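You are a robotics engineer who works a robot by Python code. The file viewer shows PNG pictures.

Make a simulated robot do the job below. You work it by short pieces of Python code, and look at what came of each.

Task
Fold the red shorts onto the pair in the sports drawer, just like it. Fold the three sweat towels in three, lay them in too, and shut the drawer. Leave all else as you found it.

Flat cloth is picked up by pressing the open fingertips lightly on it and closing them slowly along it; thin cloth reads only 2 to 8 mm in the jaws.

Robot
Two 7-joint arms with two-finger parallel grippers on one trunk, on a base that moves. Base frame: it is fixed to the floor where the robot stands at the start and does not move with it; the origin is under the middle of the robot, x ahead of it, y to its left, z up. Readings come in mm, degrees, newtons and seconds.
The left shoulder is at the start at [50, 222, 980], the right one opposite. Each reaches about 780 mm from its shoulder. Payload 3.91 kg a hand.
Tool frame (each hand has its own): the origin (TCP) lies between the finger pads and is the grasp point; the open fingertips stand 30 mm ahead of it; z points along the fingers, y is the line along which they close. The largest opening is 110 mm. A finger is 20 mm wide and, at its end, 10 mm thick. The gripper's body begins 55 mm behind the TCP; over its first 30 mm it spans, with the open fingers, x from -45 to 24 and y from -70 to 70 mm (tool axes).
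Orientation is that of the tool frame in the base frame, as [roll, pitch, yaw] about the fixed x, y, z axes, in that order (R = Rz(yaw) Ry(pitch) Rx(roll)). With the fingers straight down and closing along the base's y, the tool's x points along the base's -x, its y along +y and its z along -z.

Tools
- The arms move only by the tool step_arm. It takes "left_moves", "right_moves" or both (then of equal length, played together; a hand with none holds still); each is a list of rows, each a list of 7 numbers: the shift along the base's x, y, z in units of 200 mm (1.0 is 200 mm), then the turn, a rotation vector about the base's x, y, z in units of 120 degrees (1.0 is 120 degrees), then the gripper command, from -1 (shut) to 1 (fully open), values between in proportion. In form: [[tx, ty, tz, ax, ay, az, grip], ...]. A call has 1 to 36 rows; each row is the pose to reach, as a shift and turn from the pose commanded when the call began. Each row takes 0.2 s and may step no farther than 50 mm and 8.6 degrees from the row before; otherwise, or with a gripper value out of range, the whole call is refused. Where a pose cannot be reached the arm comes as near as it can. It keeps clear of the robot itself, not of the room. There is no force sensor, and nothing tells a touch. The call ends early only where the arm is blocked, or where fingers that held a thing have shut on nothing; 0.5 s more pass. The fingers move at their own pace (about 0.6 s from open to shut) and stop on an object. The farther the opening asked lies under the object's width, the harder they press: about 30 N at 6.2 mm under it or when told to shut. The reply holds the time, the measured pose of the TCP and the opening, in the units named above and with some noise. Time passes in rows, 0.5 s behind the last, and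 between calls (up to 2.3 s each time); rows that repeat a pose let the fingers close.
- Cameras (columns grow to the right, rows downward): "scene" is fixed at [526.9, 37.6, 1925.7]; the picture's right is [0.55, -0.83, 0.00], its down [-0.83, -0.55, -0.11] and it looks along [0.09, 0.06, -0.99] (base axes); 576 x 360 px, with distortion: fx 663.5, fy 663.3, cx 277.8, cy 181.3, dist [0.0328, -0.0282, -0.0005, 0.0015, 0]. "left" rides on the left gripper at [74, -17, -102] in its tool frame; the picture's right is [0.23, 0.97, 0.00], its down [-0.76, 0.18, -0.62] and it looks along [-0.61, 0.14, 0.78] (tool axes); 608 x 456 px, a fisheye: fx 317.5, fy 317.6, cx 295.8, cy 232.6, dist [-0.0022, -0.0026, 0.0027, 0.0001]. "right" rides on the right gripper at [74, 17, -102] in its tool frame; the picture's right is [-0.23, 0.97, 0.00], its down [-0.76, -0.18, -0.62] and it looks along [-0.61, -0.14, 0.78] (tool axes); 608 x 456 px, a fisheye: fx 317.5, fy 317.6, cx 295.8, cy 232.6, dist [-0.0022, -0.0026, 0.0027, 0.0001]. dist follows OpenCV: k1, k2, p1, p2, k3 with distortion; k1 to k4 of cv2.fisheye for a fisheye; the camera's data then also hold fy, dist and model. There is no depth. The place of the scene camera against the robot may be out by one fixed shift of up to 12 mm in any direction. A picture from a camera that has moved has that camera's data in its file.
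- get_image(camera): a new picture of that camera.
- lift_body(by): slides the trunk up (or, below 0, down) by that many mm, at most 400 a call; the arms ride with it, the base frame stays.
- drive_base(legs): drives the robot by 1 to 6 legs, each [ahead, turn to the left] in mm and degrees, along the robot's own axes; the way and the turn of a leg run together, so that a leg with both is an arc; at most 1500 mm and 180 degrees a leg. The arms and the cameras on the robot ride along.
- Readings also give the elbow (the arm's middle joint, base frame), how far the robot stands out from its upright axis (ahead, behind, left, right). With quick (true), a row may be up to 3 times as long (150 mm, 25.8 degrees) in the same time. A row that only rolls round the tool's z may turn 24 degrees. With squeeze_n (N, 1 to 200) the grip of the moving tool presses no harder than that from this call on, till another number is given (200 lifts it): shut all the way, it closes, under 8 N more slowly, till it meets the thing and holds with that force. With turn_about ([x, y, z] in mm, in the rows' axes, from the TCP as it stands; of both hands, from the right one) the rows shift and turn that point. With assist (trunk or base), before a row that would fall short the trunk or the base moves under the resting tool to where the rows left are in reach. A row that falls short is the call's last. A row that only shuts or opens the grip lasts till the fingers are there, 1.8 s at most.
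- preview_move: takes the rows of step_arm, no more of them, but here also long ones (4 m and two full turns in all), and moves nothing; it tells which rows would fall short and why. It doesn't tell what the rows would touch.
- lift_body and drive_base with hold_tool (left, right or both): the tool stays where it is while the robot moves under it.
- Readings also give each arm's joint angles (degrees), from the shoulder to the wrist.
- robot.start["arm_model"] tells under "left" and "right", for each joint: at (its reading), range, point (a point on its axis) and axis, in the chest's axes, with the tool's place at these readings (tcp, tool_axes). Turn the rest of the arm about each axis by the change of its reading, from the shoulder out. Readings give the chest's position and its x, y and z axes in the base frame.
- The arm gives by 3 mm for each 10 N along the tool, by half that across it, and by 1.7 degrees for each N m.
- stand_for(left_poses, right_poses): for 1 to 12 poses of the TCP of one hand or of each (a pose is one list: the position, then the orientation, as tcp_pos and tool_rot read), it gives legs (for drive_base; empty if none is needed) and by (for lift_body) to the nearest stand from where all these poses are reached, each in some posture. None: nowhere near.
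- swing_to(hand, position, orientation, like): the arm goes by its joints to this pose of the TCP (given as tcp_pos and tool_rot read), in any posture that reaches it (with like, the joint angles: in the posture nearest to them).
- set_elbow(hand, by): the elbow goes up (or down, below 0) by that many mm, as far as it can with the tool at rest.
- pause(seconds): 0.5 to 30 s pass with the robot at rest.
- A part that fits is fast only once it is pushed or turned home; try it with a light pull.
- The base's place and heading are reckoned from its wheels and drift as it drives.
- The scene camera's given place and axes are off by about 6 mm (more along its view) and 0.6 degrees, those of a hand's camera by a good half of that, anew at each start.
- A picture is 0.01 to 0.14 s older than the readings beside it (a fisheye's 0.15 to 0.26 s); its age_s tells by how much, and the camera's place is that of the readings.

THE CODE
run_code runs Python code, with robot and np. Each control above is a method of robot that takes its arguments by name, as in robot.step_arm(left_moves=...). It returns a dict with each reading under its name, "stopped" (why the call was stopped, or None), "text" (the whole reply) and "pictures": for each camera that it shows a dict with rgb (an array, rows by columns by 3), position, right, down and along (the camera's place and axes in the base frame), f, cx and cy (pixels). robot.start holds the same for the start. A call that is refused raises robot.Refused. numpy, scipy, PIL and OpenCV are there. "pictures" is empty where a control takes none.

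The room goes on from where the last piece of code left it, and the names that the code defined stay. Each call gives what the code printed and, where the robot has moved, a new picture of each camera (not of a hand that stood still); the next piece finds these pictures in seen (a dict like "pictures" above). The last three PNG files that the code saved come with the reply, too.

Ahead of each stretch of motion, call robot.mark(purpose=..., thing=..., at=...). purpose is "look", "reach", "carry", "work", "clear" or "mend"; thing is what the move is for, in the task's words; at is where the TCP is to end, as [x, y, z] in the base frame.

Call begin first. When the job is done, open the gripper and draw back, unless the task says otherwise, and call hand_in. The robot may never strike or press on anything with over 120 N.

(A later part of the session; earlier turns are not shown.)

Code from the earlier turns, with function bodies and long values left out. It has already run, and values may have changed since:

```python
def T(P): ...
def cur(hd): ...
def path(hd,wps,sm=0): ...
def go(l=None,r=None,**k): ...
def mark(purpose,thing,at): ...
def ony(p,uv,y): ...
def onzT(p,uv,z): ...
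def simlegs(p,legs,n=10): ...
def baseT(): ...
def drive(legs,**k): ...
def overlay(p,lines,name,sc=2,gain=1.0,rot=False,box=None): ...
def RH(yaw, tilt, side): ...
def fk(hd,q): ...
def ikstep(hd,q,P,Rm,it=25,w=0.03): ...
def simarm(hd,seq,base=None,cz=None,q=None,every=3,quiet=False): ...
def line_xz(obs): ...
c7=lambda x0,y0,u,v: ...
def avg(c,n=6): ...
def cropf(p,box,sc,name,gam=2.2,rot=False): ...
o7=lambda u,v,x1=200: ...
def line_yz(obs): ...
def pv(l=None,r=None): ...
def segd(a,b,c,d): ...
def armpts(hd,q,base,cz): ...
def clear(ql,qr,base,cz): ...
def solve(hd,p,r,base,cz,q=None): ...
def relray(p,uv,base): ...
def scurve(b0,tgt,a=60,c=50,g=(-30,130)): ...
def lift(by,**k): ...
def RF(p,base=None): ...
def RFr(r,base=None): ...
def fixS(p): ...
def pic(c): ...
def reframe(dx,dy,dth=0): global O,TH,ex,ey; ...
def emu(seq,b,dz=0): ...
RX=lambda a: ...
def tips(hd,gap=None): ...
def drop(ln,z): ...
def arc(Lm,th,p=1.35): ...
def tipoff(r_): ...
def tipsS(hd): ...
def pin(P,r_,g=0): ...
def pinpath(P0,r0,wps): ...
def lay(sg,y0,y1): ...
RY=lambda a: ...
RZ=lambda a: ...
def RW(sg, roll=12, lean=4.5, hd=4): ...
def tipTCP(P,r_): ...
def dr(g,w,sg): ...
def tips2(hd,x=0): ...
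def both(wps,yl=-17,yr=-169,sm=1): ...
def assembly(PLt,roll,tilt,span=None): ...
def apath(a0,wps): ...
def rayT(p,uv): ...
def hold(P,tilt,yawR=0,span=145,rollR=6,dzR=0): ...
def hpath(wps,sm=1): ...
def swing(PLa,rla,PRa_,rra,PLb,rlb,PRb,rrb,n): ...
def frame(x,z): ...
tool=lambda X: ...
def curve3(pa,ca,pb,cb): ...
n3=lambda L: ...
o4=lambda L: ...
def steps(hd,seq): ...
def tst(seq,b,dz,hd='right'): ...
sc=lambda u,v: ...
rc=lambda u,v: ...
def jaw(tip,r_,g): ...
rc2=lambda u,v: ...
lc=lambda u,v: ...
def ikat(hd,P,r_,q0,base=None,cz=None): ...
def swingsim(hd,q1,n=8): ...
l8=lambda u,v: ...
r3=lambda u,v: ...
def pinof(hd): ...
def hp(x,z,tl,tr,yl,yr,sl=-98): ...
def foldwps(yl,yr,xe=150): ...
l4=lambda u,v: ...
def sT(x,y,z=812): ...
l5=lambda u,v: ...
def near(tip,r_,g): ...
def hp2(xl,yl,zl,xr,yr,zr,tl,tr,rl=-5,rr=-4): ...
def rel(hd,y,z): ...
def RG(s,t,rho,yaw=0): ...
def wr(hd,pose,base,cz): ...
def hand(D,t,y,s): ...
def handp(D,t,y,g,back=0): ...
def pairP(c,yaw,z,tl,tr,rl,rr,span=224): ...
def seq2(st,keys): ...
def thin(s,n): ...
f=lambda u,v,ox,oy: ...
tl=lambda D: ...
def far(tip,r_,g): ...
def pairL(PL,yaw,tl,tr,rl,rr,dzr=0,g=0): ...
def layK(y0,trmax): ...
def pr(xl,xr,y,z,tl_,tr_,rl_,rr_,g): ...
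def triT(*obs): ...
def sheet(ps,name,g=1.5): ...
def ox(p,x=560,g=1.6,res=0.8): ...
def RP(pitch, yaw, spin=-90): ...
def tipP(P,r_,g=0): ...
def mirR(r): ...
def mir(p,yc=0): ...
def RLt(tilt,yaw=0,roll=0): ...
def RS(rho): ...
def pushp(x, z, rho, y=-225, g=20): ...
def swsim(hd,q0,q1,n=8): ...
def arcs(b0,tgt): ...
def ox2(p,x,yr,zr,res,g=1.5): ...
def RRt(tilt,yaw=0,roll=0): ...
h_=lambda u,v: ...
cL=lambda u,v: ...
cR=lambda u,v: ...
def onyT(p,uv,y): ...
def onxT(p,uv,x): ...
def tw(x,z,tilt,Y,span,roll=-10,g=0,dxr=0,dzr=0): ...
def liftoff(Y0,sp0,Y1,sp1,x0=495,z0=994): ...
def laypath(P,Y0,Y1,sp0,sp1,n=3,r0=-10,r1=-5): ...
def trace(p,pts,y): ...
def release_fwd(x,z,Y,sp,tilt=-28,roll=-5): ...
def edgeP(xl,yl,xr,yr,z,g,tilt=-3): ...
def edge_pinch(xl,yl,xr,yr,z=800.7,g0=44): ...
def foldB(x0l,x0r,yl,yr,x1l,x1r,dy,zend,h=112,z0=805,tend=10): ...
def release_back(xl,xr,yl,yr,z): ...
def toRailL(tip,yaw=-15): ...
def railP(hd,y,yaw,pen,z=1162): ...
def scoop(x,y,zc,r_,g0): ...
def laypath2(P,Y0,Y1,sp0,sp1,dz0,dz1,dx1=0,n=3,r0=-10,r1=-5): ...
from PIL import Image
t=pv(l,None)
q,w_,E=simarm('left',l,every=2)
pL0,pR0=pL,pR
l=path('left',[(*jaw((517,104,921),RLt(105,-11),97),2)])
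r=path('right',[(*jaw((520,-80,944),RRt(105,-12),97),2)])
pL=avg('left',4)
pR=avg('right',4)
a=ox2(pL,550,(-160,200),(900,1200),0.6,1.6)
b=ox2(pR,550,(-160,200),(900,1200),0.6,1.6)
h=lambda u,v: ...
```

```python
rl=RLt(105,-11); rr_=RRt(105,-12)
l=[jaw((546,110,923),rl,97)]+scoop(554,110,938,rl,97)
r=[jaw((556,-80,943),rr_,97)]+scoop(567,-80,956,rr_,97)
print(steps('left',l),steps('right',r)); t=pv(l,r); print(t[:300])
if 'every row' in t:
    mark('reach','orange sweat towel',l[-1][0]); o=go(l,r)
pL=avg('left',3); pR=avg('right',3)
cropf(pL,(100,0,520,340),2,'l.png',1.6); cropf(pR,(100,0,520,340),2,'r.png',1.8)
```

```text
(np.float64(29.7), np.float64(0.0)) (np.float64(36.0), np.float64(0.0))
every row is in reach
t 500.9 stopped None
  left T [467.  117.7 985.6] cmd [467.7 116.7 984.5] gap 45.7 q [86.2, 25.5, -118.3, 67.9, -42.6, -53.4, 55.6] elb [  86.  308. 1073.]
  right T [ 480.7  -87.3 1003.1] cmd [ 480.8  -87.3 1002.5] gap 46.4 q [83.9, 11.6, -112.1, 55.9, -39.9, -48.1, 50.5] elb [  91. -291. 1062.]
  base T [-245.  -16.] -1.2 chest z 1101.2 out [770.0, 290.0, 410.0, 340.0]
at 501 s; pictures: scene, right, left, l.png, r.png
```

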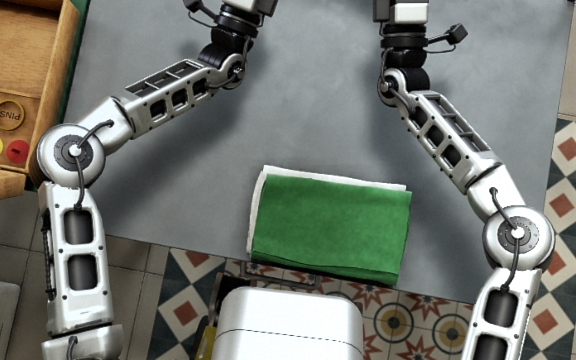

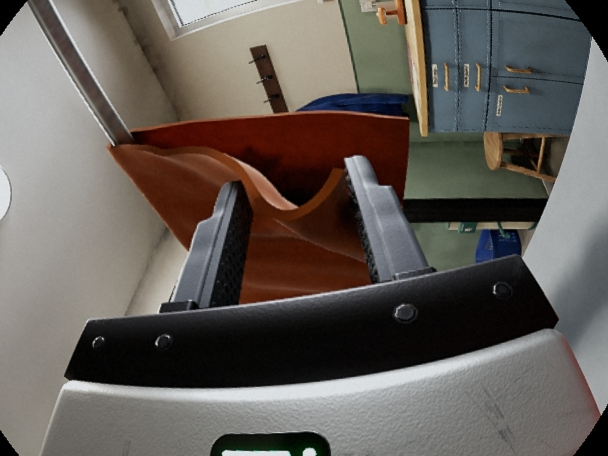

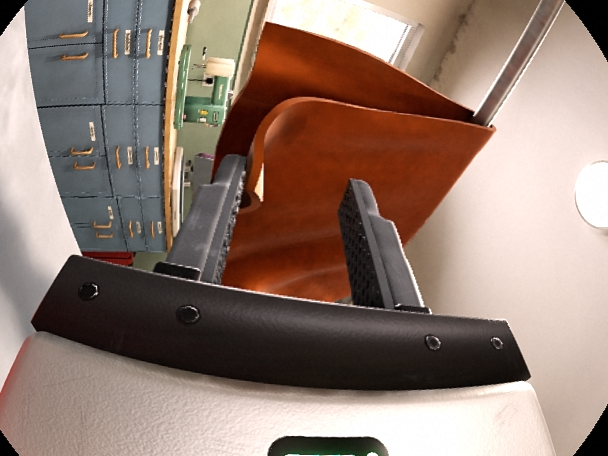

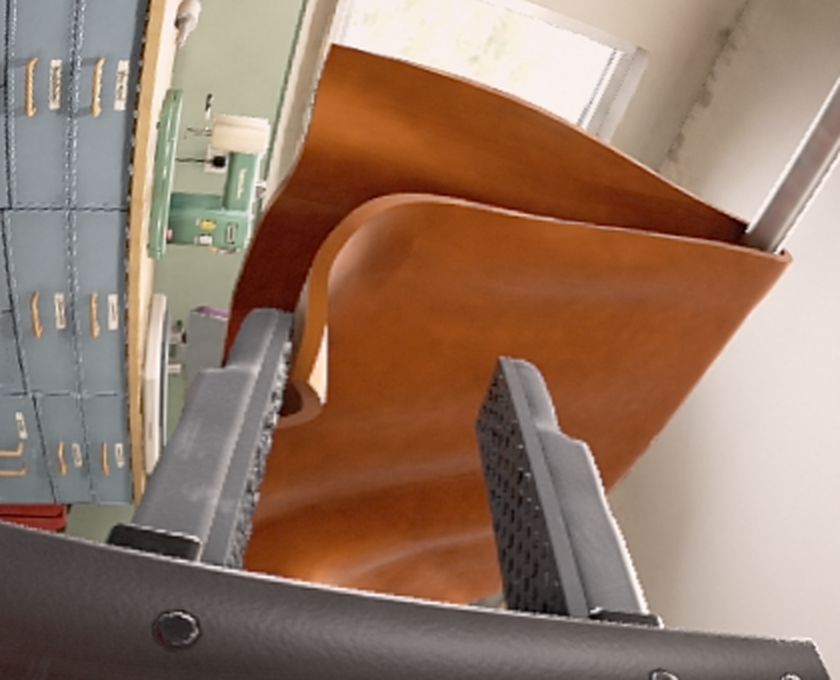

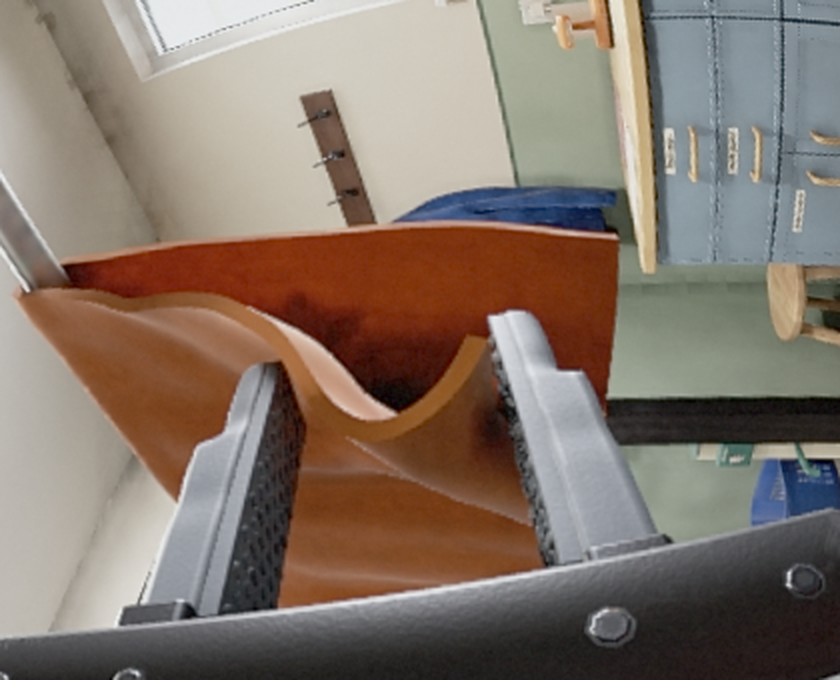

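```python
hc=lambda u,v:(100+(u+.5)/2-.5,(v+.5)/2-.5)
for y in(-95,-102):
    print(y,[onyT(pR,hc(*p),y)[[0,2]].round(0).tolist() for p in [(478,338),(440,395),(380,430),(325,400),(280,335),(215,300),(140,302),(30,293)]])
print('finger',[np.round(t,0).tolist() for t in tips2('right')[0][:2]],[np.round(t,0).tolist() for t in tips2('right')[1][:2]])
print('back corner',[onyT(pR,hc(617,236),y).round(0) for y in(-100,-95,-90)])
for y in(134,):
    print(y,[onyT(pL,hc(*p),y)[[0,2]].round(0).tolist() for p in [(280,420),(315,410),(300,380),(320,310),(345,225),(410,200),(600,230)]])
print('finger',[np.round(t,0).tolist() for t in tips2('left')[0][:2]],[np.round(t,0).tolist() for t in tips2('left')[1][:2]])
cropf(pL,(200,80,340,240),6,'l.png',1.8); cropf(pR,(240,130,400,290),6,'r.png',2.0)
```

```text
-95 [[503.0, 986.0], [487.0, 992.0], [478.0, 1002.0], [487.0, 1016.0], [510.0, 1035.0], [529.0, 1063.0], [536.0, 1096.0], [563.0, 1177.0]]
-102 [[494.0, 984.0], [480.0, 989.0], [472.0, 999.0], [480.0, 1012.0], [501.0, 1029.0], [519.0, 1055.0], [525.0, 1085.0], [549.0, 1159.0]]
finger [[513.0, -70.0, 988.0], [517.0, -90.0, 988.0]] [[501.0, -73.0, 1032.0], [505.0, -92.0, 1032.0]]
back corner [array([ 530., -100.,  956.]), array([538., -95., 956.]), array([547., -90., 955.])]
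134 [[459.0, 959.0], [461.0, 965.0], [468.0, 964.0], [489.0, 970.0], [525.0, 981.0], [544.0, 1002.0], [551.0, 1072.0]]
finger [[488.0, 102.0, 1014.0], [492.0, 122.0, 1014.0]] [[500.0, 100.0, 970.0], [504.0, 120.0, 970.0]]
at 501 s; pictures: l.png, r.png
```

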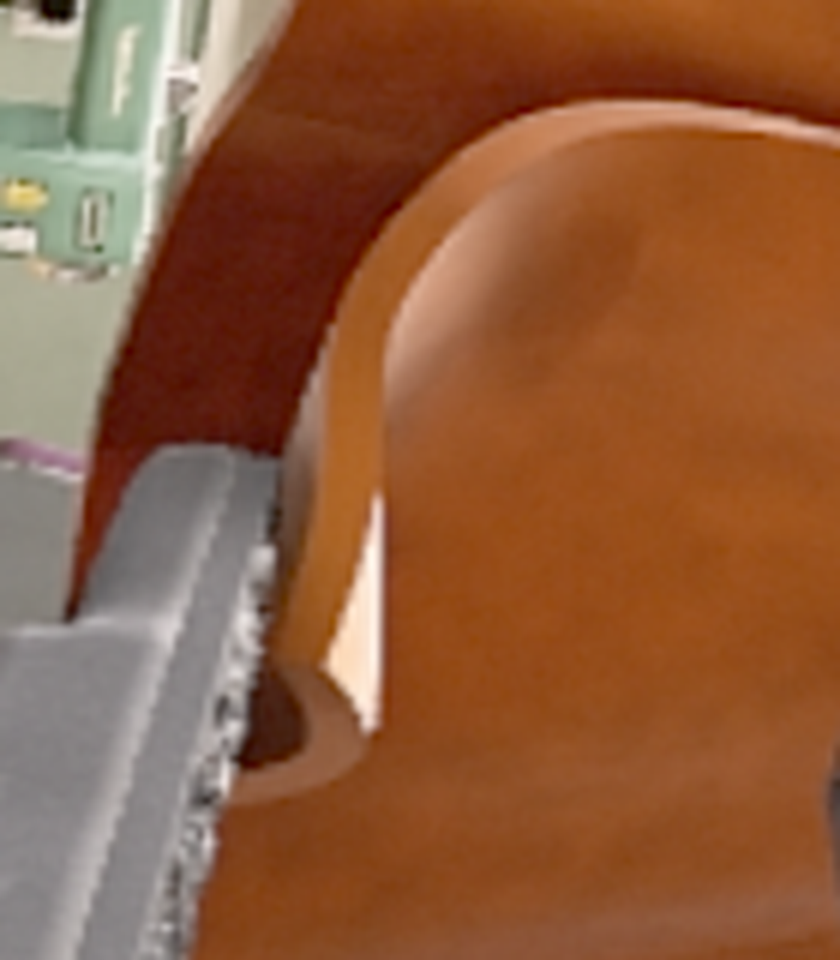

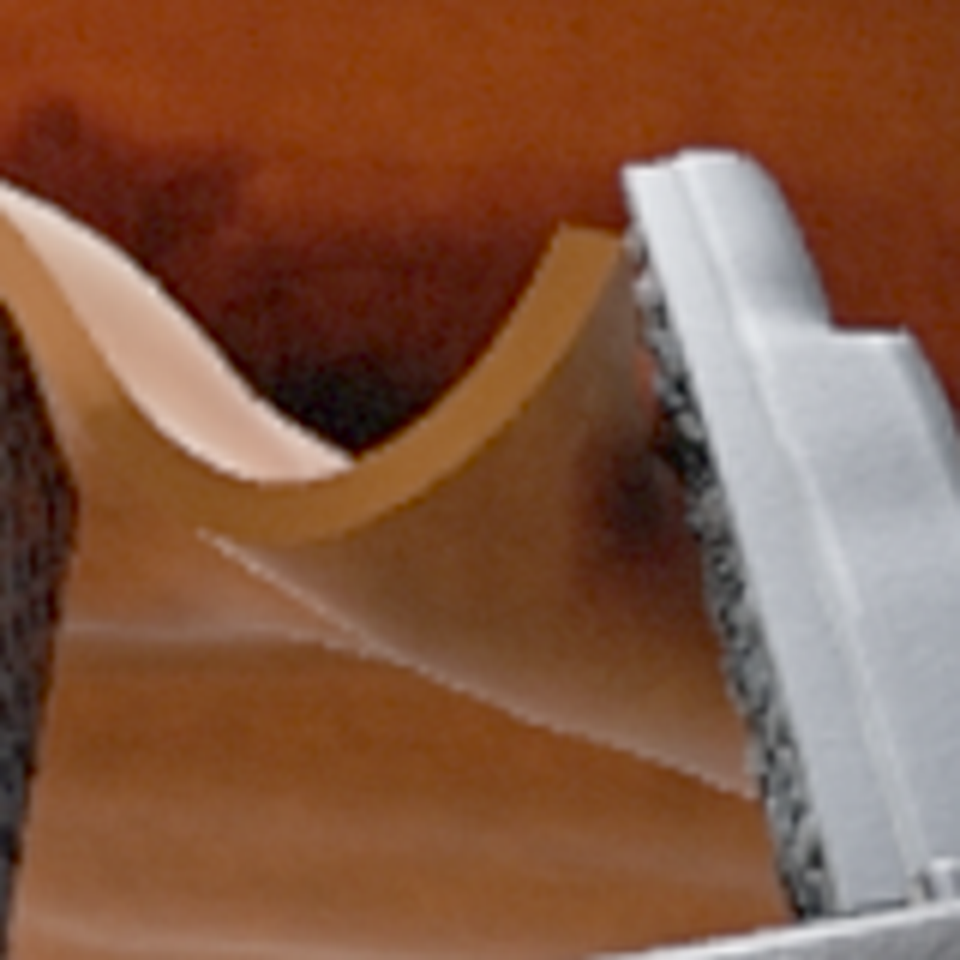

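```python
l=[jaw((502,110,970),rl,g) for g in(34,22,13)]; a=jaw((502,110,970),rl,3); l+=[(a[0],a[1],0)]*2
r=[jaw((x,-80,z),rr_,46) for x,z in[(507,975),(499,967),(490,969),(481,978),(474,990)]]
print(steps('left',l),steps('right',r))
mark('reach','orange sweat towel',r[-1][0]); o=go(l,r)
pL=avg('left',3); pR=avg('right',3)
cropf(pL,(150,40,450,340),3,'l.png',1.6); cropf(pR,(150,40,450,340),3,'r.png',1.8)
```

```text
(np.float64(6.0), np.float64(0.0)) (np.float64(15.3), np.float64(0.0))
t 502.7 stopped None
  left T [472.1 116.  964.3] cmd [473.2 115.6 963.7] gap 2.9 q [83.8, 22.8, -119.8, 62.9, -44.3, -54.1, 59.3] elb [  89.  295. 1061.]
  right T [ 440.2  -88.  1004.2] cmd [ 439.8  -87.3 1004.5] gap 46.4 q [84.8, 18.3, -111.0, 71.9, -37.0, -55.2, 42.5] elb [  84. -325. 1068.]
  base T [-245.  -16.] -1.2 chest z 1101.1 out [750.0, 290.0, 400.0, 370.0]
at 506 s; pictures: scene, right, left, l.png, r.png
```

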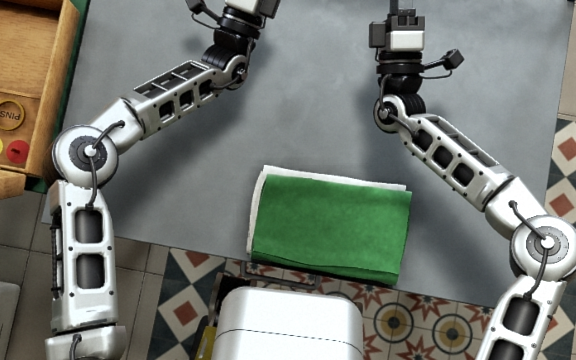

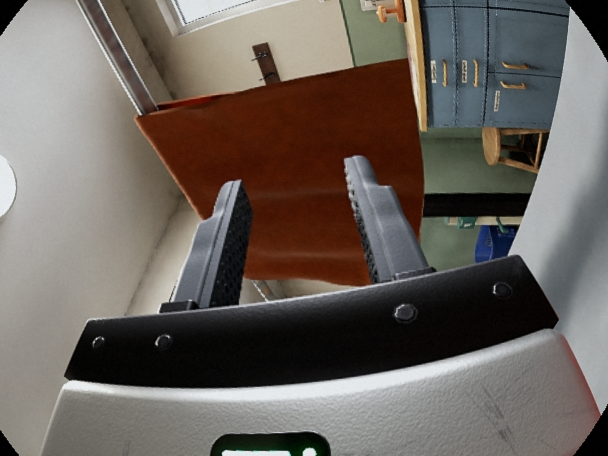

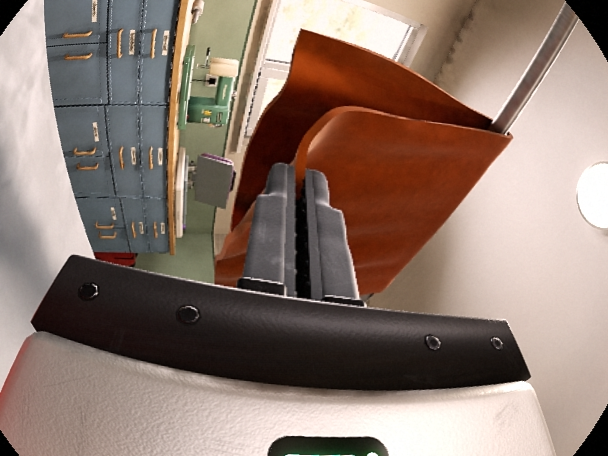

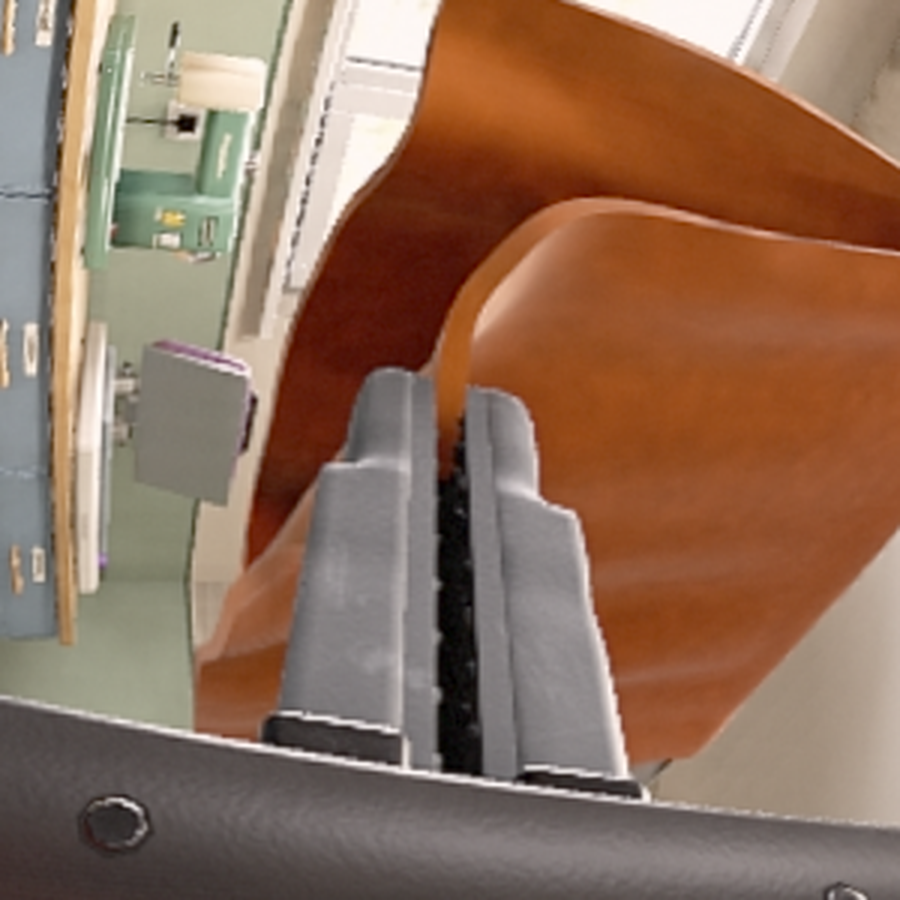

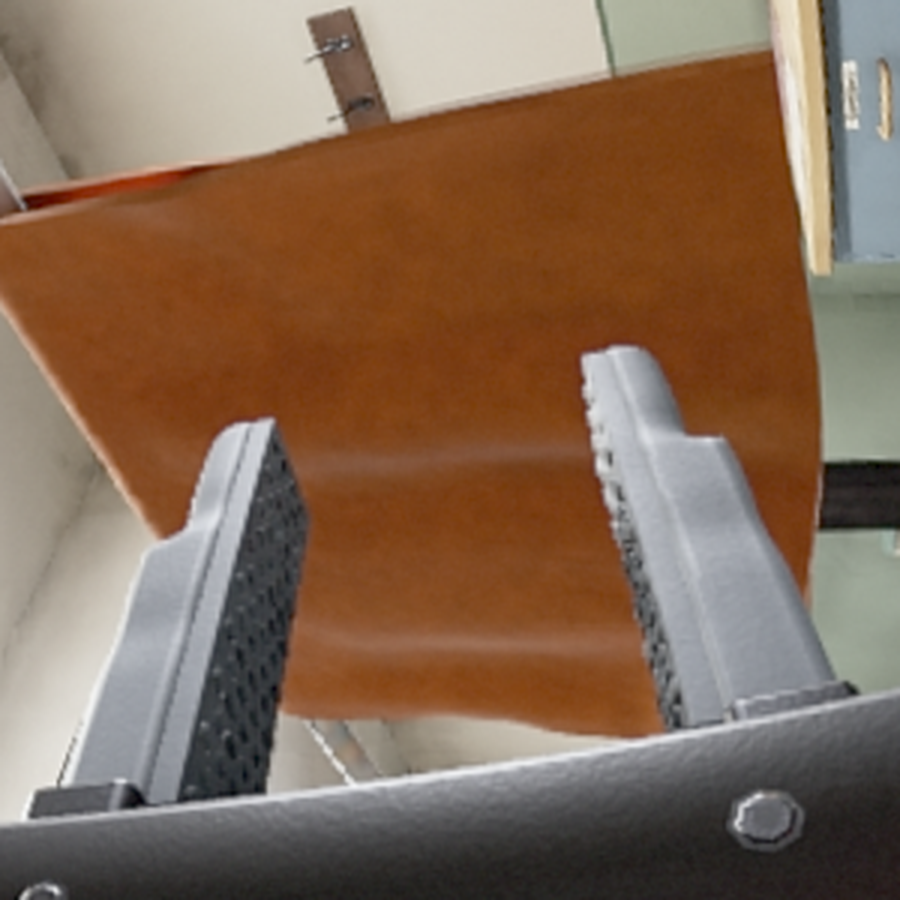

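```python
pR0=pR
r=path('right',[(*jaw((515,-82,943),rr_,97),2)])
mark('mend','orange sweat towel',r[-1][0]); o=go(None,r)
pR=avg('right',4); pL=avg('left',3)
a=ox2(pR0,545,(-160,200),(900,1200),0.6,1.6); b=ox2(pR,545,(-160,200),(900,1200),0.6,1.6)
Image.fromarray(np.hstack([a,b])).save('s.png')
cropf(pR0,(0,0,608,456),2,'l.png',1.6); cropf(pR,(0,0,608,456),2,'r.png',1.6)
```

```text
t 507.3 stopped None
  left T [472.2 116.1 964.5] cmd [473.2 115.6 963.7] gap 2.9 q [83.8, 22.8, -119.8, 62.9, -44.3, -54.1, 59.3] elb [  89.  295. 1061.]
  right T [474.5 -91.2 982. ] cmd [474.4 -90.6 982.1] gap 96.8 q [81.9, 12.1, -113.0, 56.1, -42.4, -49.9, 52.7] elb [  89. -293. 1052.]
  base T [-245.  -16.] -1.2 chest z 1101.1 out [770.0, 290.0, 400.0, 340.0]
at 507 s; pictures: scene, right, s.png, l.png, r.png
```

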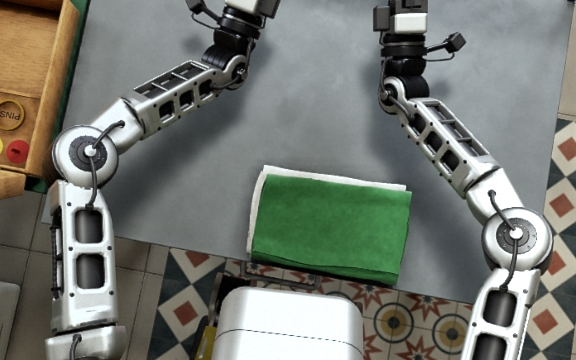

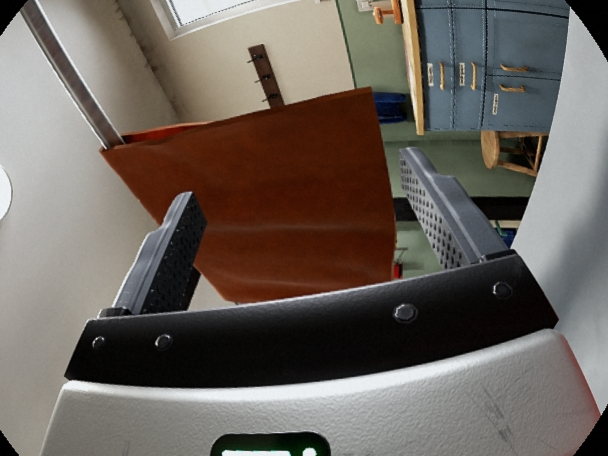

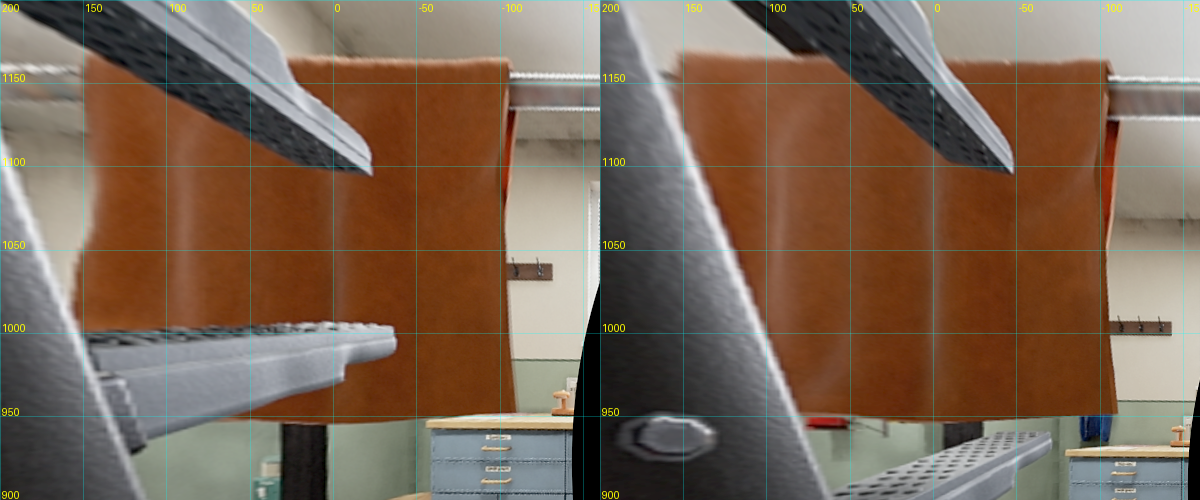

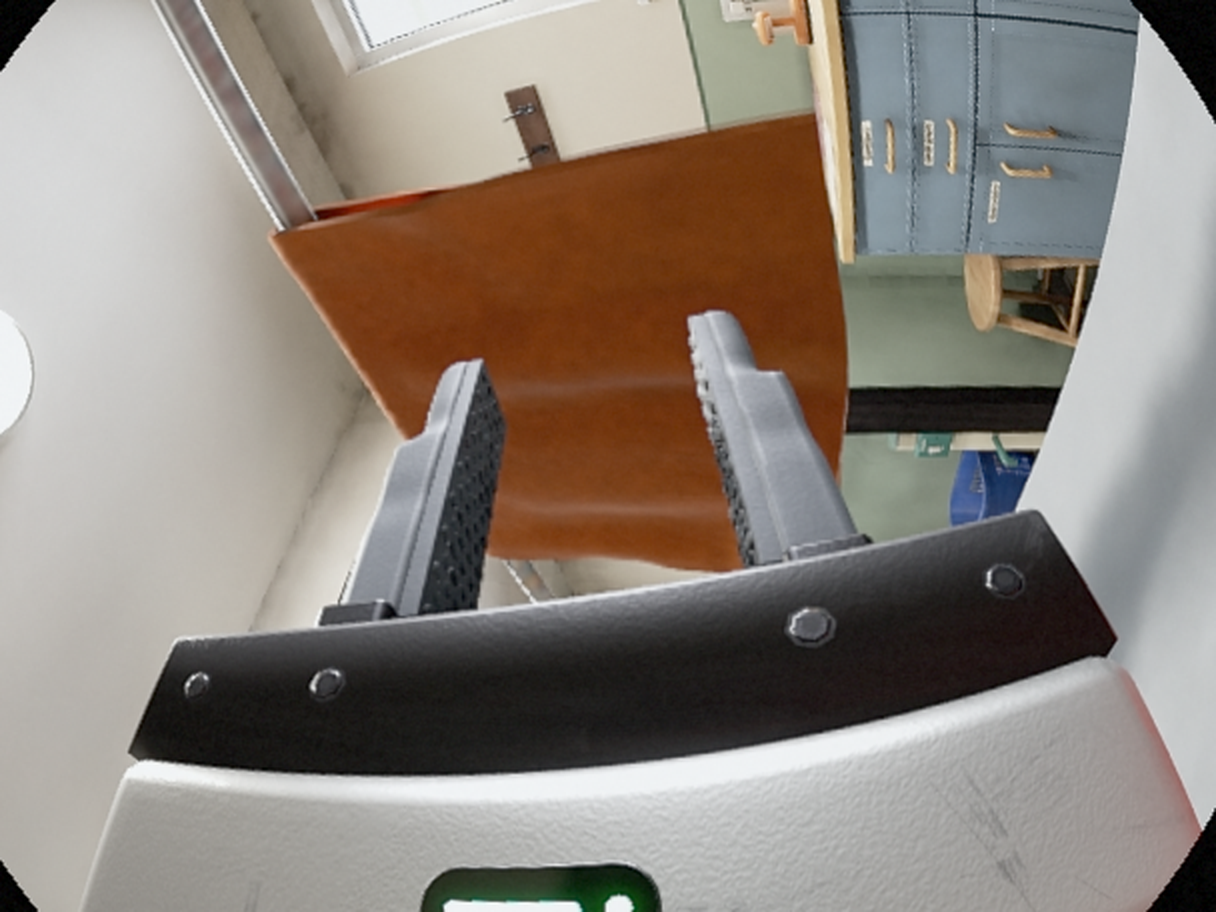

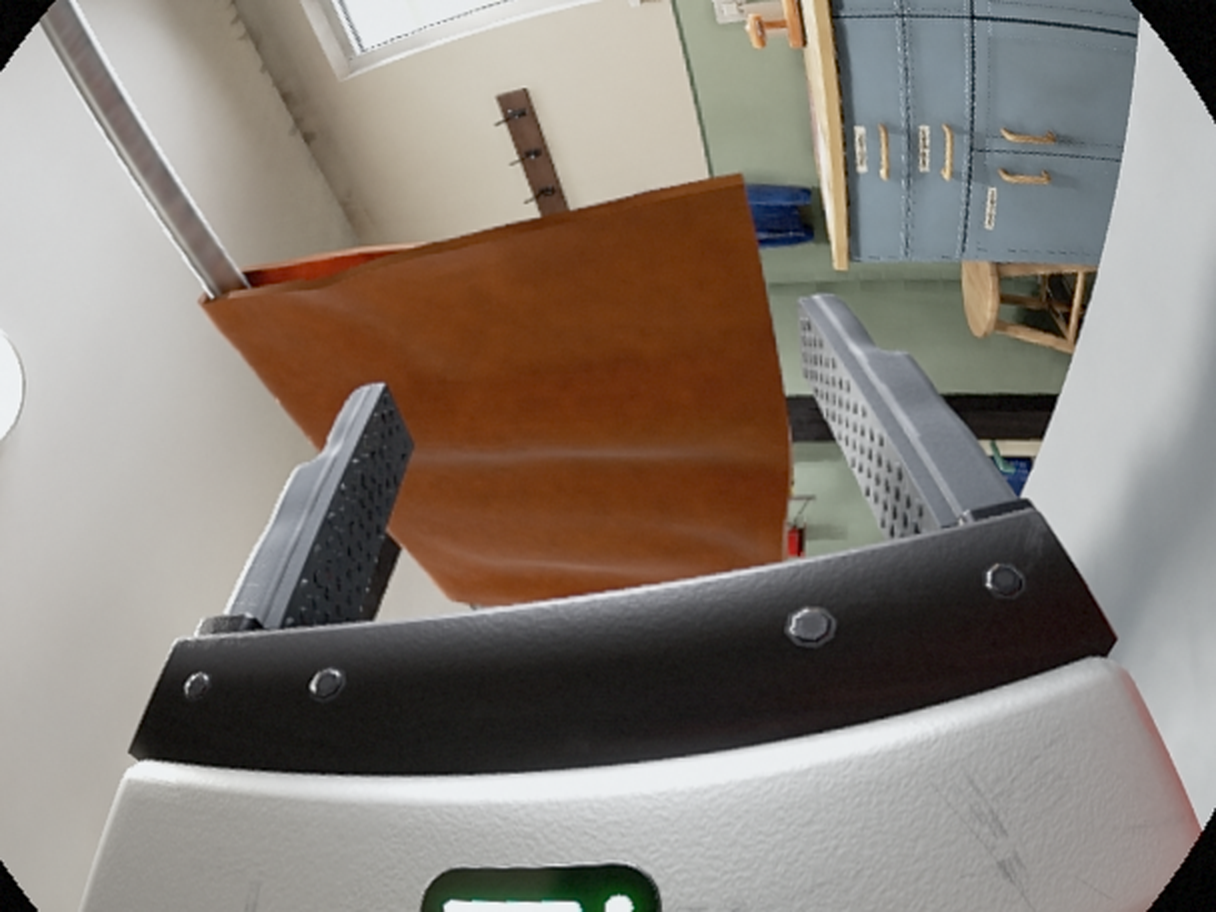

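```python
print('right corner',triT((pR0,h(814,113)),(pR,h(742,174))))
print('mid ridge',triT((pR0,h(847,385)),(pR,h(790,455))))
for x in(535,545,555,565):
    print(x,onxT(pR,h(742,174),x).round(0),onxT(pR0,h(814,113),x).round(0))
cropf(pR,(320,60,440,300),5,'r.png',2.0)
```

```text
right corner (array([ 552., -107.,  952.]), [0.0, 0.0])
mid ridge (array([544.,   1., 947.]), [0.6, 0.6])
535 [ 535. -115.  951.] [ 535. -113.  953.]
545 [ 545. -110.  952.] [ 545. -109.  953.]
555 [ 555. -105.  953.] [ 555. -106.  952.]
565 [ 565. -100.  954.] [ 565. -102.  952.]
at 507 s; pictures: r.png
```

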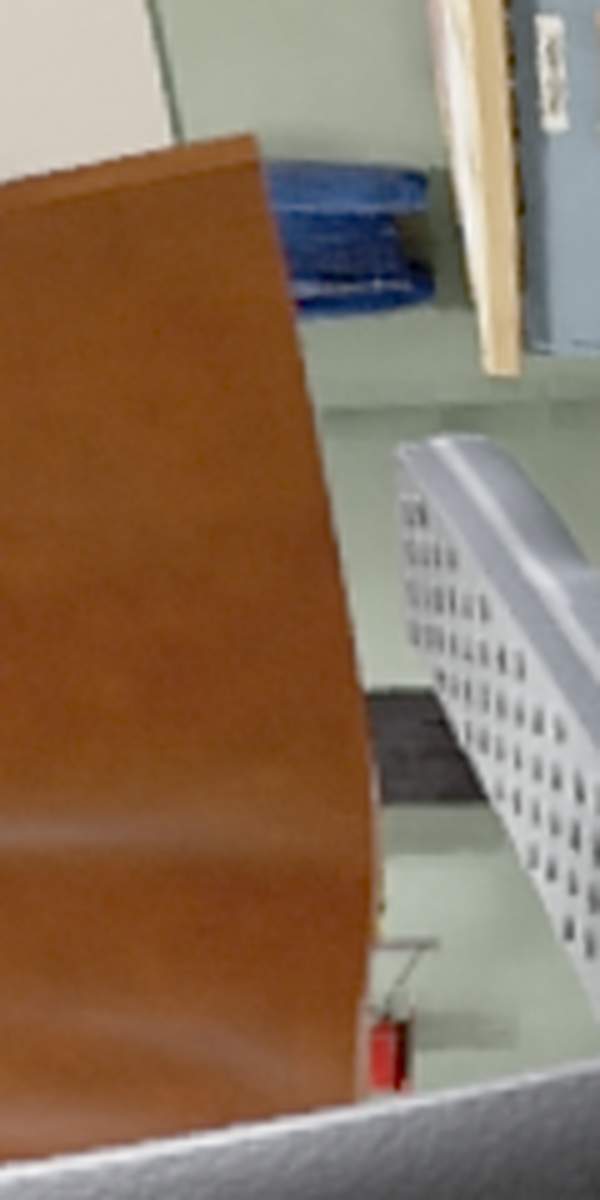

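```python
r=[jaw((x,-86,z),rr_,g) for x,z,g in[(552,942,97),(578,944,97),(575,951,97),(568,956,97),(559,960,97),(548,963,90),(535,967,76),(523,973,62),(512,981,48)]]
print(steps('right',r)); t=pv(None,r); print(t[:200])
if 'every row' in t:
    mark('mend','orange sweat towel',r[-1][0]); o=go(None,r)
pR=avg('right',3)
cropf(pR,(150,40,450,340),3,'r.png',1.8)
```

```text
(np.float64(37.2), np.float64(0.0))
right hand would fall short: row 2 (row 2: the arm is stretched; short by 7.0 mm and 0.0 degrees; another posture of the arm reaches the last pose; with assist the robot looks for a place from which t
at 507 s; pictures: scene, r.png
```

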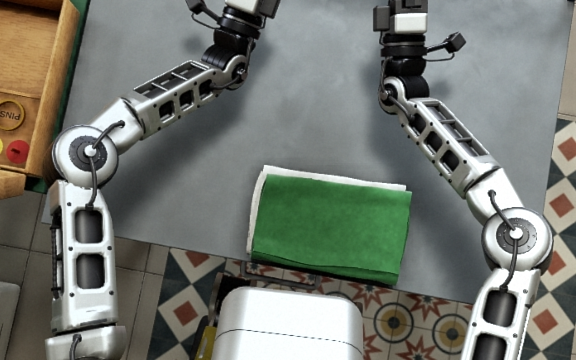

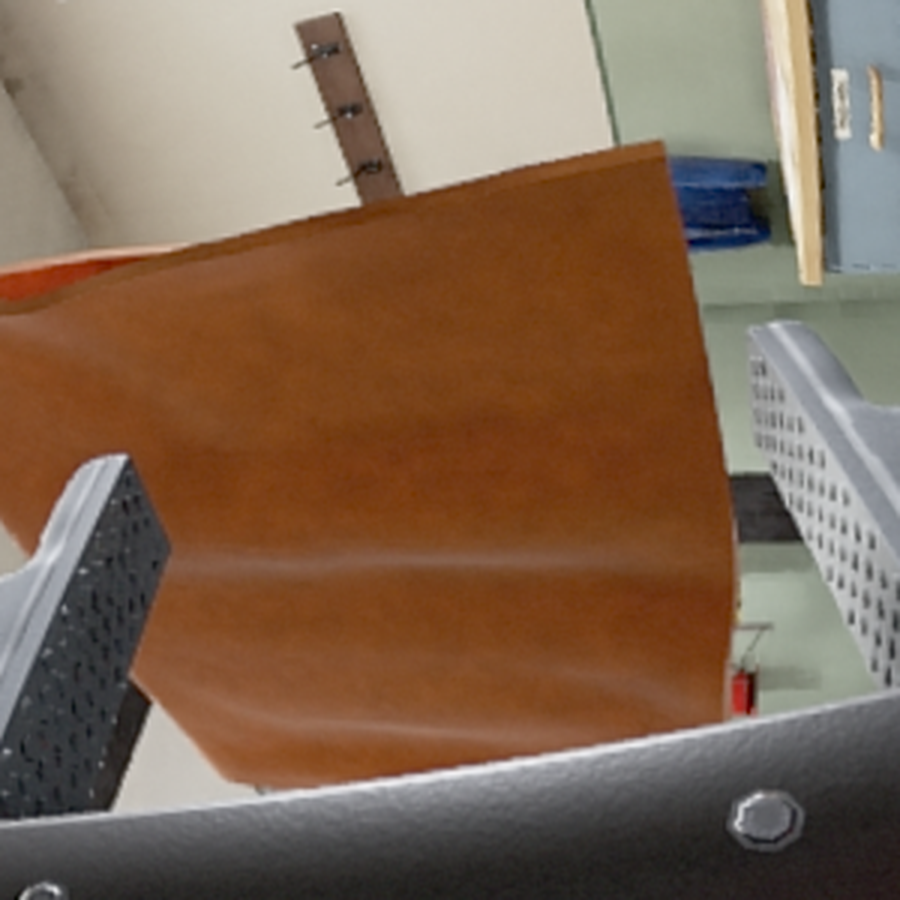

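```python
rr2=RRt(105,-7)
r=[jaw((x,-86,z),rr2,g) for x,z,g in[(550,942,98),(573,945,98),(572,951,98),(566,956,98),(557,960,97),(546,963,90),(534,967,76),(522,973,62),(511,981,48)]]
print(steps('right',r)); t=pv(None,r); print(t[:200])
if 'every row' in t:
    mark('mend','orange sweat towel',r[-1][0]); o=go(None,r)
pR=avg('right',3)
cropf(pR,(150,40,450,340),3,'r.png',1.8)
```

```text
(np.float64(34.3), np.float64(5.0))
every row is in reach
t 511.6 stopped None
  left T [472.2 116.2 964.3] cmd [473.2 115.6 963.7] gap 2.9 q [83.8, 22.8, -119.8, 62.9, -44.3, -54.1, 59.2] elb [  89.  295. 1061.]
  right T [475.9 -91.  996.2] cmd [476.1 -90.3 996.4] gap 45.4 q [49.4, 0.9, -35.9, 56.9, -81.3, -21.3, 14.3] elb [  35. -240.  920.]
  base T [-245.  -16.] -1.2 chest z 1101.1 out [760.0, 290.0, 400.0, 290.0]
at 513 s; pictures: scene, right, r.png
```

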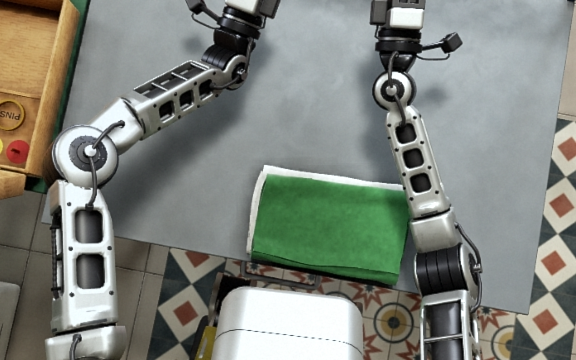

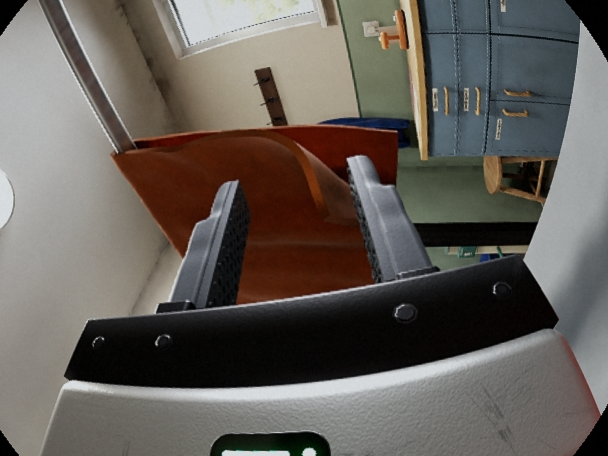

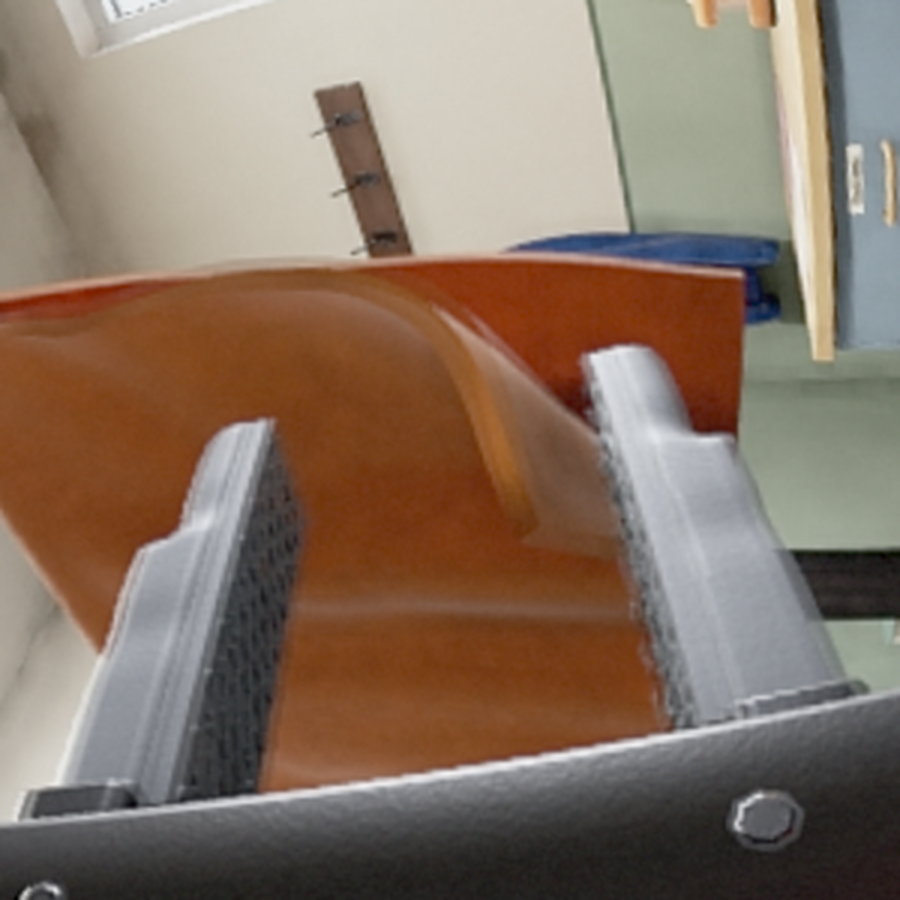

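```python
r=[jaw((511,-86,z),rr2,g) for g,z in((34,982),(22,983),(13,984))]; a=jaw((511,-86,984),rr2,3); r+=[(a[0],a[1],0)]*2
mark('reach','orange sweat towel',r[-1][0]); o=go(None,r)
pR=avg('right',3); pL=avg('left',3); pS=avg('scene',3)
cropf(pR,(150,40,450,340),3,'r.png',1.8)
for hd in('left','right'): print(hd,pinof(hd)[0].round(1))
```

```text
t 513.8 stopped None
  left T [472.2 116.1 964.3] cmd [473.2 115.6 963.7] gap 2.9 q [83.8, 22.8, -119.8, 62.9, -44.3, -54.1, 59.2] elb [  89.  295. 1061.]
  right T [481.8 -90.1 978.2] cmd [481.9 -89.6 977.7] gap 4.3 q [51.1, 0.9, -39.7, 51.3, -89.2, -23.5, 26.1] elb [  40. -239.  926.]
  base T [-245.  -16.] -1.2 chest z 1101.1 out [760.0, 290.0, 400.0, 290.0]
left [497.8 110.8 970.4]
right [506.8 -86.5 984.4]
at 514 s; pictures: scene, right, r.png
```

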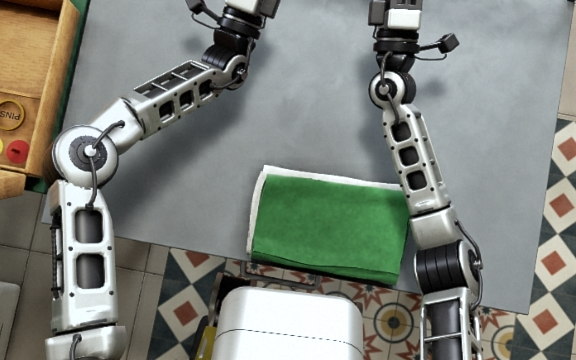

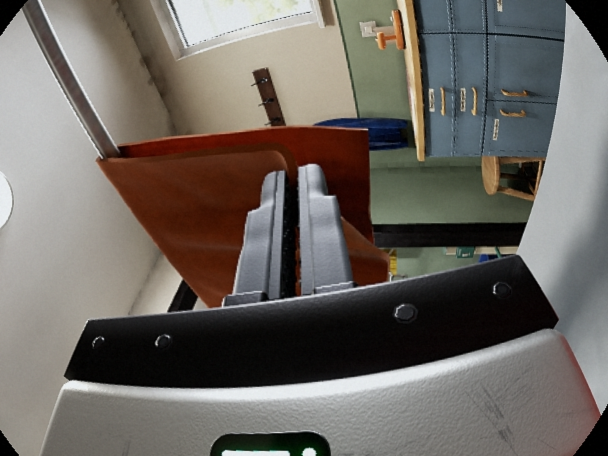

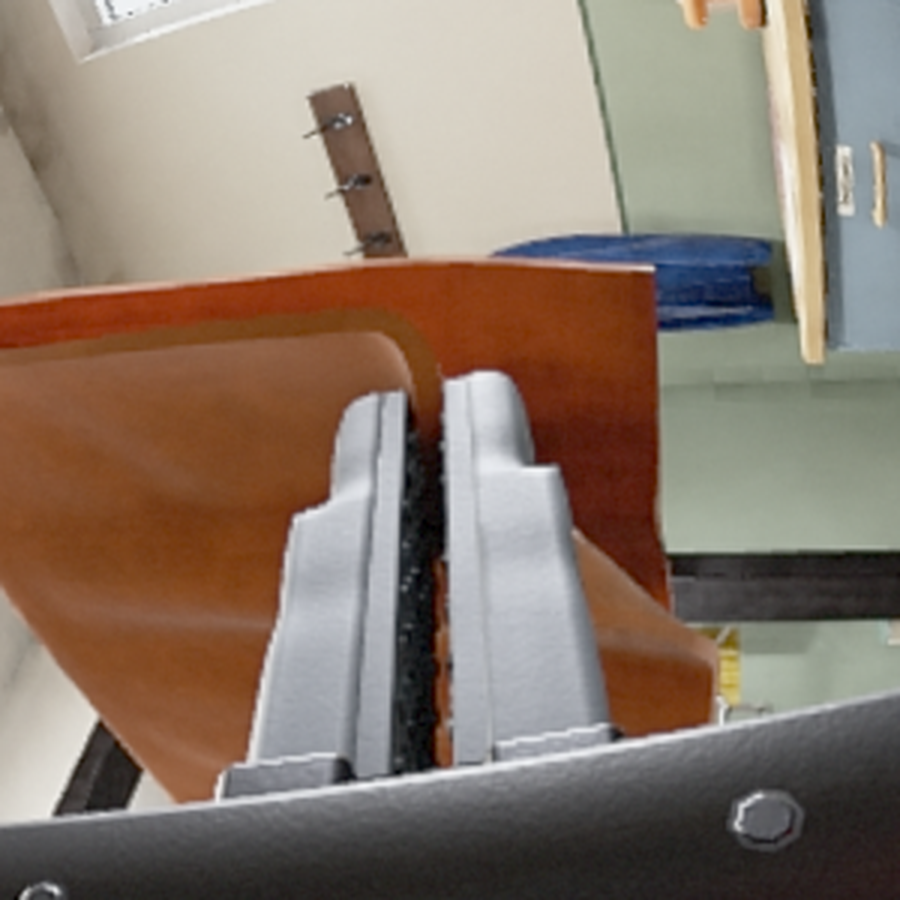

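```python
Y0=12.2; 
l,r=liftoff(Y0,197,-58,210,488,1000)
lead=(pin((486,110.8,988),RLt(105,-6,-5)),pin((490,-86.5,998),RRt(105,-4,-5)))
l=[lead[0]]+l; r=[lead[1]]+r
print(steps('left',l),steps('right',r)); print(pv(l,r)[:400])
q,w_,E=simarm('right',r,every=2); print(w_,E[:,2].min())
q,w_,E=simarm('left',l,every=3); print(w_,E[:,1].max())
```

```text
(np.float64(48.3), np.float64(7.0)) (np.float64(48.3), np.float64(7.0))
every row is in reach
0 [465. -91. 991.] [ 47.   3. -36.  62. -78. -20.  10.] err 0 0 elb [  28. -250.  909.]
2 [ 413.  -94. 1033.] [ 46.  14. -43.  86. -38. -32. -22.] err 0 0 elb [  18. -303.  907.]
4 [ 365.  -97. 1114.] [ 54.  21. -47. 103. -14. -51. -36.] err 0 0 elb [  36. -338.  947.]
6 [ 353.  -97. 1207.] [ 67.  20. -45. 104.  -0. -62. -43.] err 0 0 elb [  67. -334. 1005.]
8 [ 363.  -97. 1298.] [ 80.  17. -43.  95.   7. -61. -47.] err 0 0 elb [  86. -318. 1066.]
10 [ 374. -103. 1388.] [ 93.  14. -42.  81.  12. -56. -52.] err 0 0 elb [  91. -302. 1130.]
12 [ 379. -114. 1476.] [105.  10. -42.  63.  18. -49. -58.] err 0 0 elb [  80. -283. 1194.]
14 [ 374. -124. 1525.] [113.   8. -42.  53.  23. -44. -63.] err 0 0 elb [  67. -273. 1231.]
16 [ 356. -135. 1476.] [110.  13. -42.  66.  30. -61. -61.] err 0 0 elb [  69. -301. 1215.]
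18 [ 332. -146. 1399.] [104.  20. -43.  81.  38. -78. -56.] err 0 0 elb [  70. -334. 1186.]
20 [ 315. -157. 1325.] [101.  25. -45.  89.  47. -88. -51.] err 0 0 elb [  65. -360. 1167.]
22 [ 308. -168. 1287.] [102.  29. -49.  89.  57. -92. -49.] err 0 0 elb [  57. -376. 1169.]
9.702366993909154e-13 899.7733198177582
0 [461. 116. 981.] [  84.   27. -114.   70.  -44.  -53.   51.] err 0 0 elb [  84.  316. 1063.]
3 [ 385.  120. 1071.] [  90.   43. -102.  102.  -24.  -55.   20.] err 0 0 elb [  45.  389. 1098.]
6 [ 353.  122. 1207.] [105.  47. -92. 110.   7. -54.  -2.] err 0 0 elb [  25.  404. 1157.]
9 [ 369.  122. 1343.] [115.  40. -85.  93.  22. -47. -17.] err 0 0 elb [  31.  377. 1203.]
12 [ 379.  106. 1476.] [123.  26. -80.  68.  34. -40. -34.] err 0 0 elb [  40.  315. 1255.]
15 [ 366.   89. 1511.] [127.  20. -75.  59.  42. -44. -44.] err 0 0 elb [  38.  285. 1276.]
18 [ 332.   73. 1399.] [122.  27. -73.  81.  52. -68. -39.] err 0 0 elb [  41.  317. 1251.]
21 [ 310.   57. 1299.] [118.  28. -73.  88.  64. -80. -34.] err 0 0 elb [  50.  321. 1235.]
22 [ 308.   52. 1287.] [118.  26. -73.  87.  67. -82. -34.] err 0 0 elb [  52.  316. 1236.]
4.761298590253031e-13 406.0072942826783
at 514 s; pictures: scene
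```

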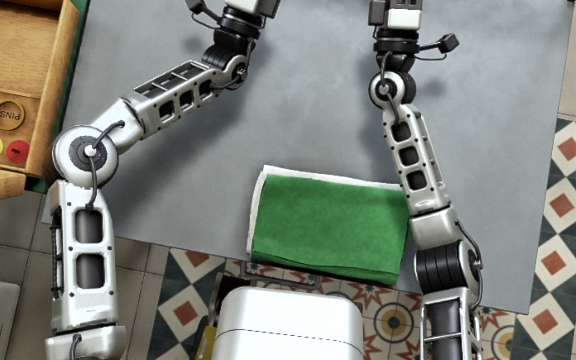

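```python
def liftoff3(Y0,sp0,Y1,sp1):
    P=[(488,992,105),(468,1016,104),(448,1048,102),(432,1086,100),(422,1128,98),(417,1172,97),(414,1217,97),(412,1262,98),(410,1307,100),(408,1352,102),(406,1397,104),(405,1442,106),(404,1485,108),(402,1518,110),(398,1534,110),
       (391,1518,105),(381,1480,98),(369,1438,91),(357,1396,84),(347,1354,77),(339,1316,70),(333,1288,64),(330,1274,60)]
    L=[];R_=[]
    for i,(x,z,t) in enumerate(P):
        Y=np.interp(i,[0,5,10,21],[Y0,Y0-12,Y0-14,Y1]); sp=np.interp(i,[0,4],[sp0,sp1])
        dz=np.interp(i,[0,3],[5,0])
        L.append(pin((x,Y+sp/2,z-dz),RLt(t,0,np.interp(i,[0,3,9,15],[-7,3,3,-10]))))
        R_.append(pin((x+dz/2,Y-sp/2,z+dz),RRt(t,0,np.interp(i,[0,3],[-8,-10]))))
    return L,R_
l,r=liftoff3(12,198,-60,210)
print(steps('left',l),steps('right',r)); print(pv(l,r)[:400])
q,w_,E=simarm('right',r,every=3); print(w_,E[:,2].min())
q,w_,E=simarm('left',l,every=2); print(w_,E[:,1].max())
```

```text
(np.float64(45.1), np.float64(7.0)) (np.float64(45.1), np.float64(7.0))
every row is in reach
0 [466. -91. 990.] [ 47.   3. -36.  62. -78. -21.   9.] err 0 0 elb [  28. -247.  909.]
3 [ 407. -103. 1082.] [ 52.  18. -45.  91. -23. -39. -30.] err 0 0 elb [  34. -323.  936.]
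6 [ 389. -110. 1214.] [ 71.  21. -46.  95.   2. -55. -42.] err 0 0 elb [  71. -336. 1022.]
9 [ 383. -111. 1347.] [ 88.  17. -44.  85.  12. -55. -49.] err 0 0 elb [  88. -318. 1107.]
12 [ 380. -122. 1477.] [106.  12. -44.  63.  20. -48. -58.] err 0 0 elb [  78. -291. 1197.]
15 [ 366. -138. 1511.] [113.  12. -44.  57.  29. -51. -63.] err 0 0 elb [  64. -291. 1230.]
18 [ 332. -154. 1399.] [105.  22. -44.  81.  39. -77. -56.] err 0 0 elb [  66. -342. 1188.]
21 [ 310. -170. 1299.] [101.  29. -48.  90.  54. -90. -50.] err 0 0 elb [  57. -377. 1167.]
22 [ 308. -170. 1287.] [103.  30. -50.  89.  58. -91. -48.] err 0 0 elb [  54. -379. 1171.]
1.1350684911446788e-12 902.3212173785864
0 [463. 114. 980.] [  83.   25. -113.   69.  -40.  -56.   46.] err 0 0 elb [  87.  308. 1060.]
2 [ 423.  109. 1041.] [  85.   31. -102.   88.  -25.  -64.   23.] err 0 0 elb [  75.  338. 1076.]
4 [ 396.  106. 1124.] [ 92.  34. -93.  98.  -8. -69.   6.] err 0 0 elb [  71.  349. 1109.]
6 [ 388.  103. 1214.] [100.  33. -86.  98.   5. -69.  -6.] err 0 0 elb [  68.  346. 1146.]
8 [ 384.  102. 1302.] [106.  30. -81.  91.  12. -67. -14.] err 0 0 elb [  67.  334. 1180.]
10 [ 381.  103. 1391.] [113.  27. -76.  82.  17. -60. -22.] err 0 0 elb [  62.  318. 1212.]
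12 [ 379.   94. 1477.] [119.  21. -72.  66.  24. -50. -33.] err 0 0 elb [  57.  288. 1246.]
14 [ 374.   85. 1525.] [123.  16. -69.  55.  31. -43. -43.] err 0 0 elb [  50.  266. 1266.]
16 [ 356.   76. 1476.] [122.  20. -67.  67.  41. -56. -46.] err 0 0 elb [  50.  287. 1257.]
18 [ 332.   65. 1399.] [118.  24. -67.  80.  48. -71. -41.] err 0 0 elb [  54.  306. 1240.]
20 [ 315.   55. 1325.] [115.  26. -67.  87.  56. -80. -36.] err 0 0 elb [  58.  312. 1227.]
22 [ 308.   50. 1287.] [115.  25. -69.  86.  64. -84. -35.] err 0 0 elb [  59.  310. 1225.]
5.271956009174767e-13 349.42097594037483
at 514 s; pictures: scene
```

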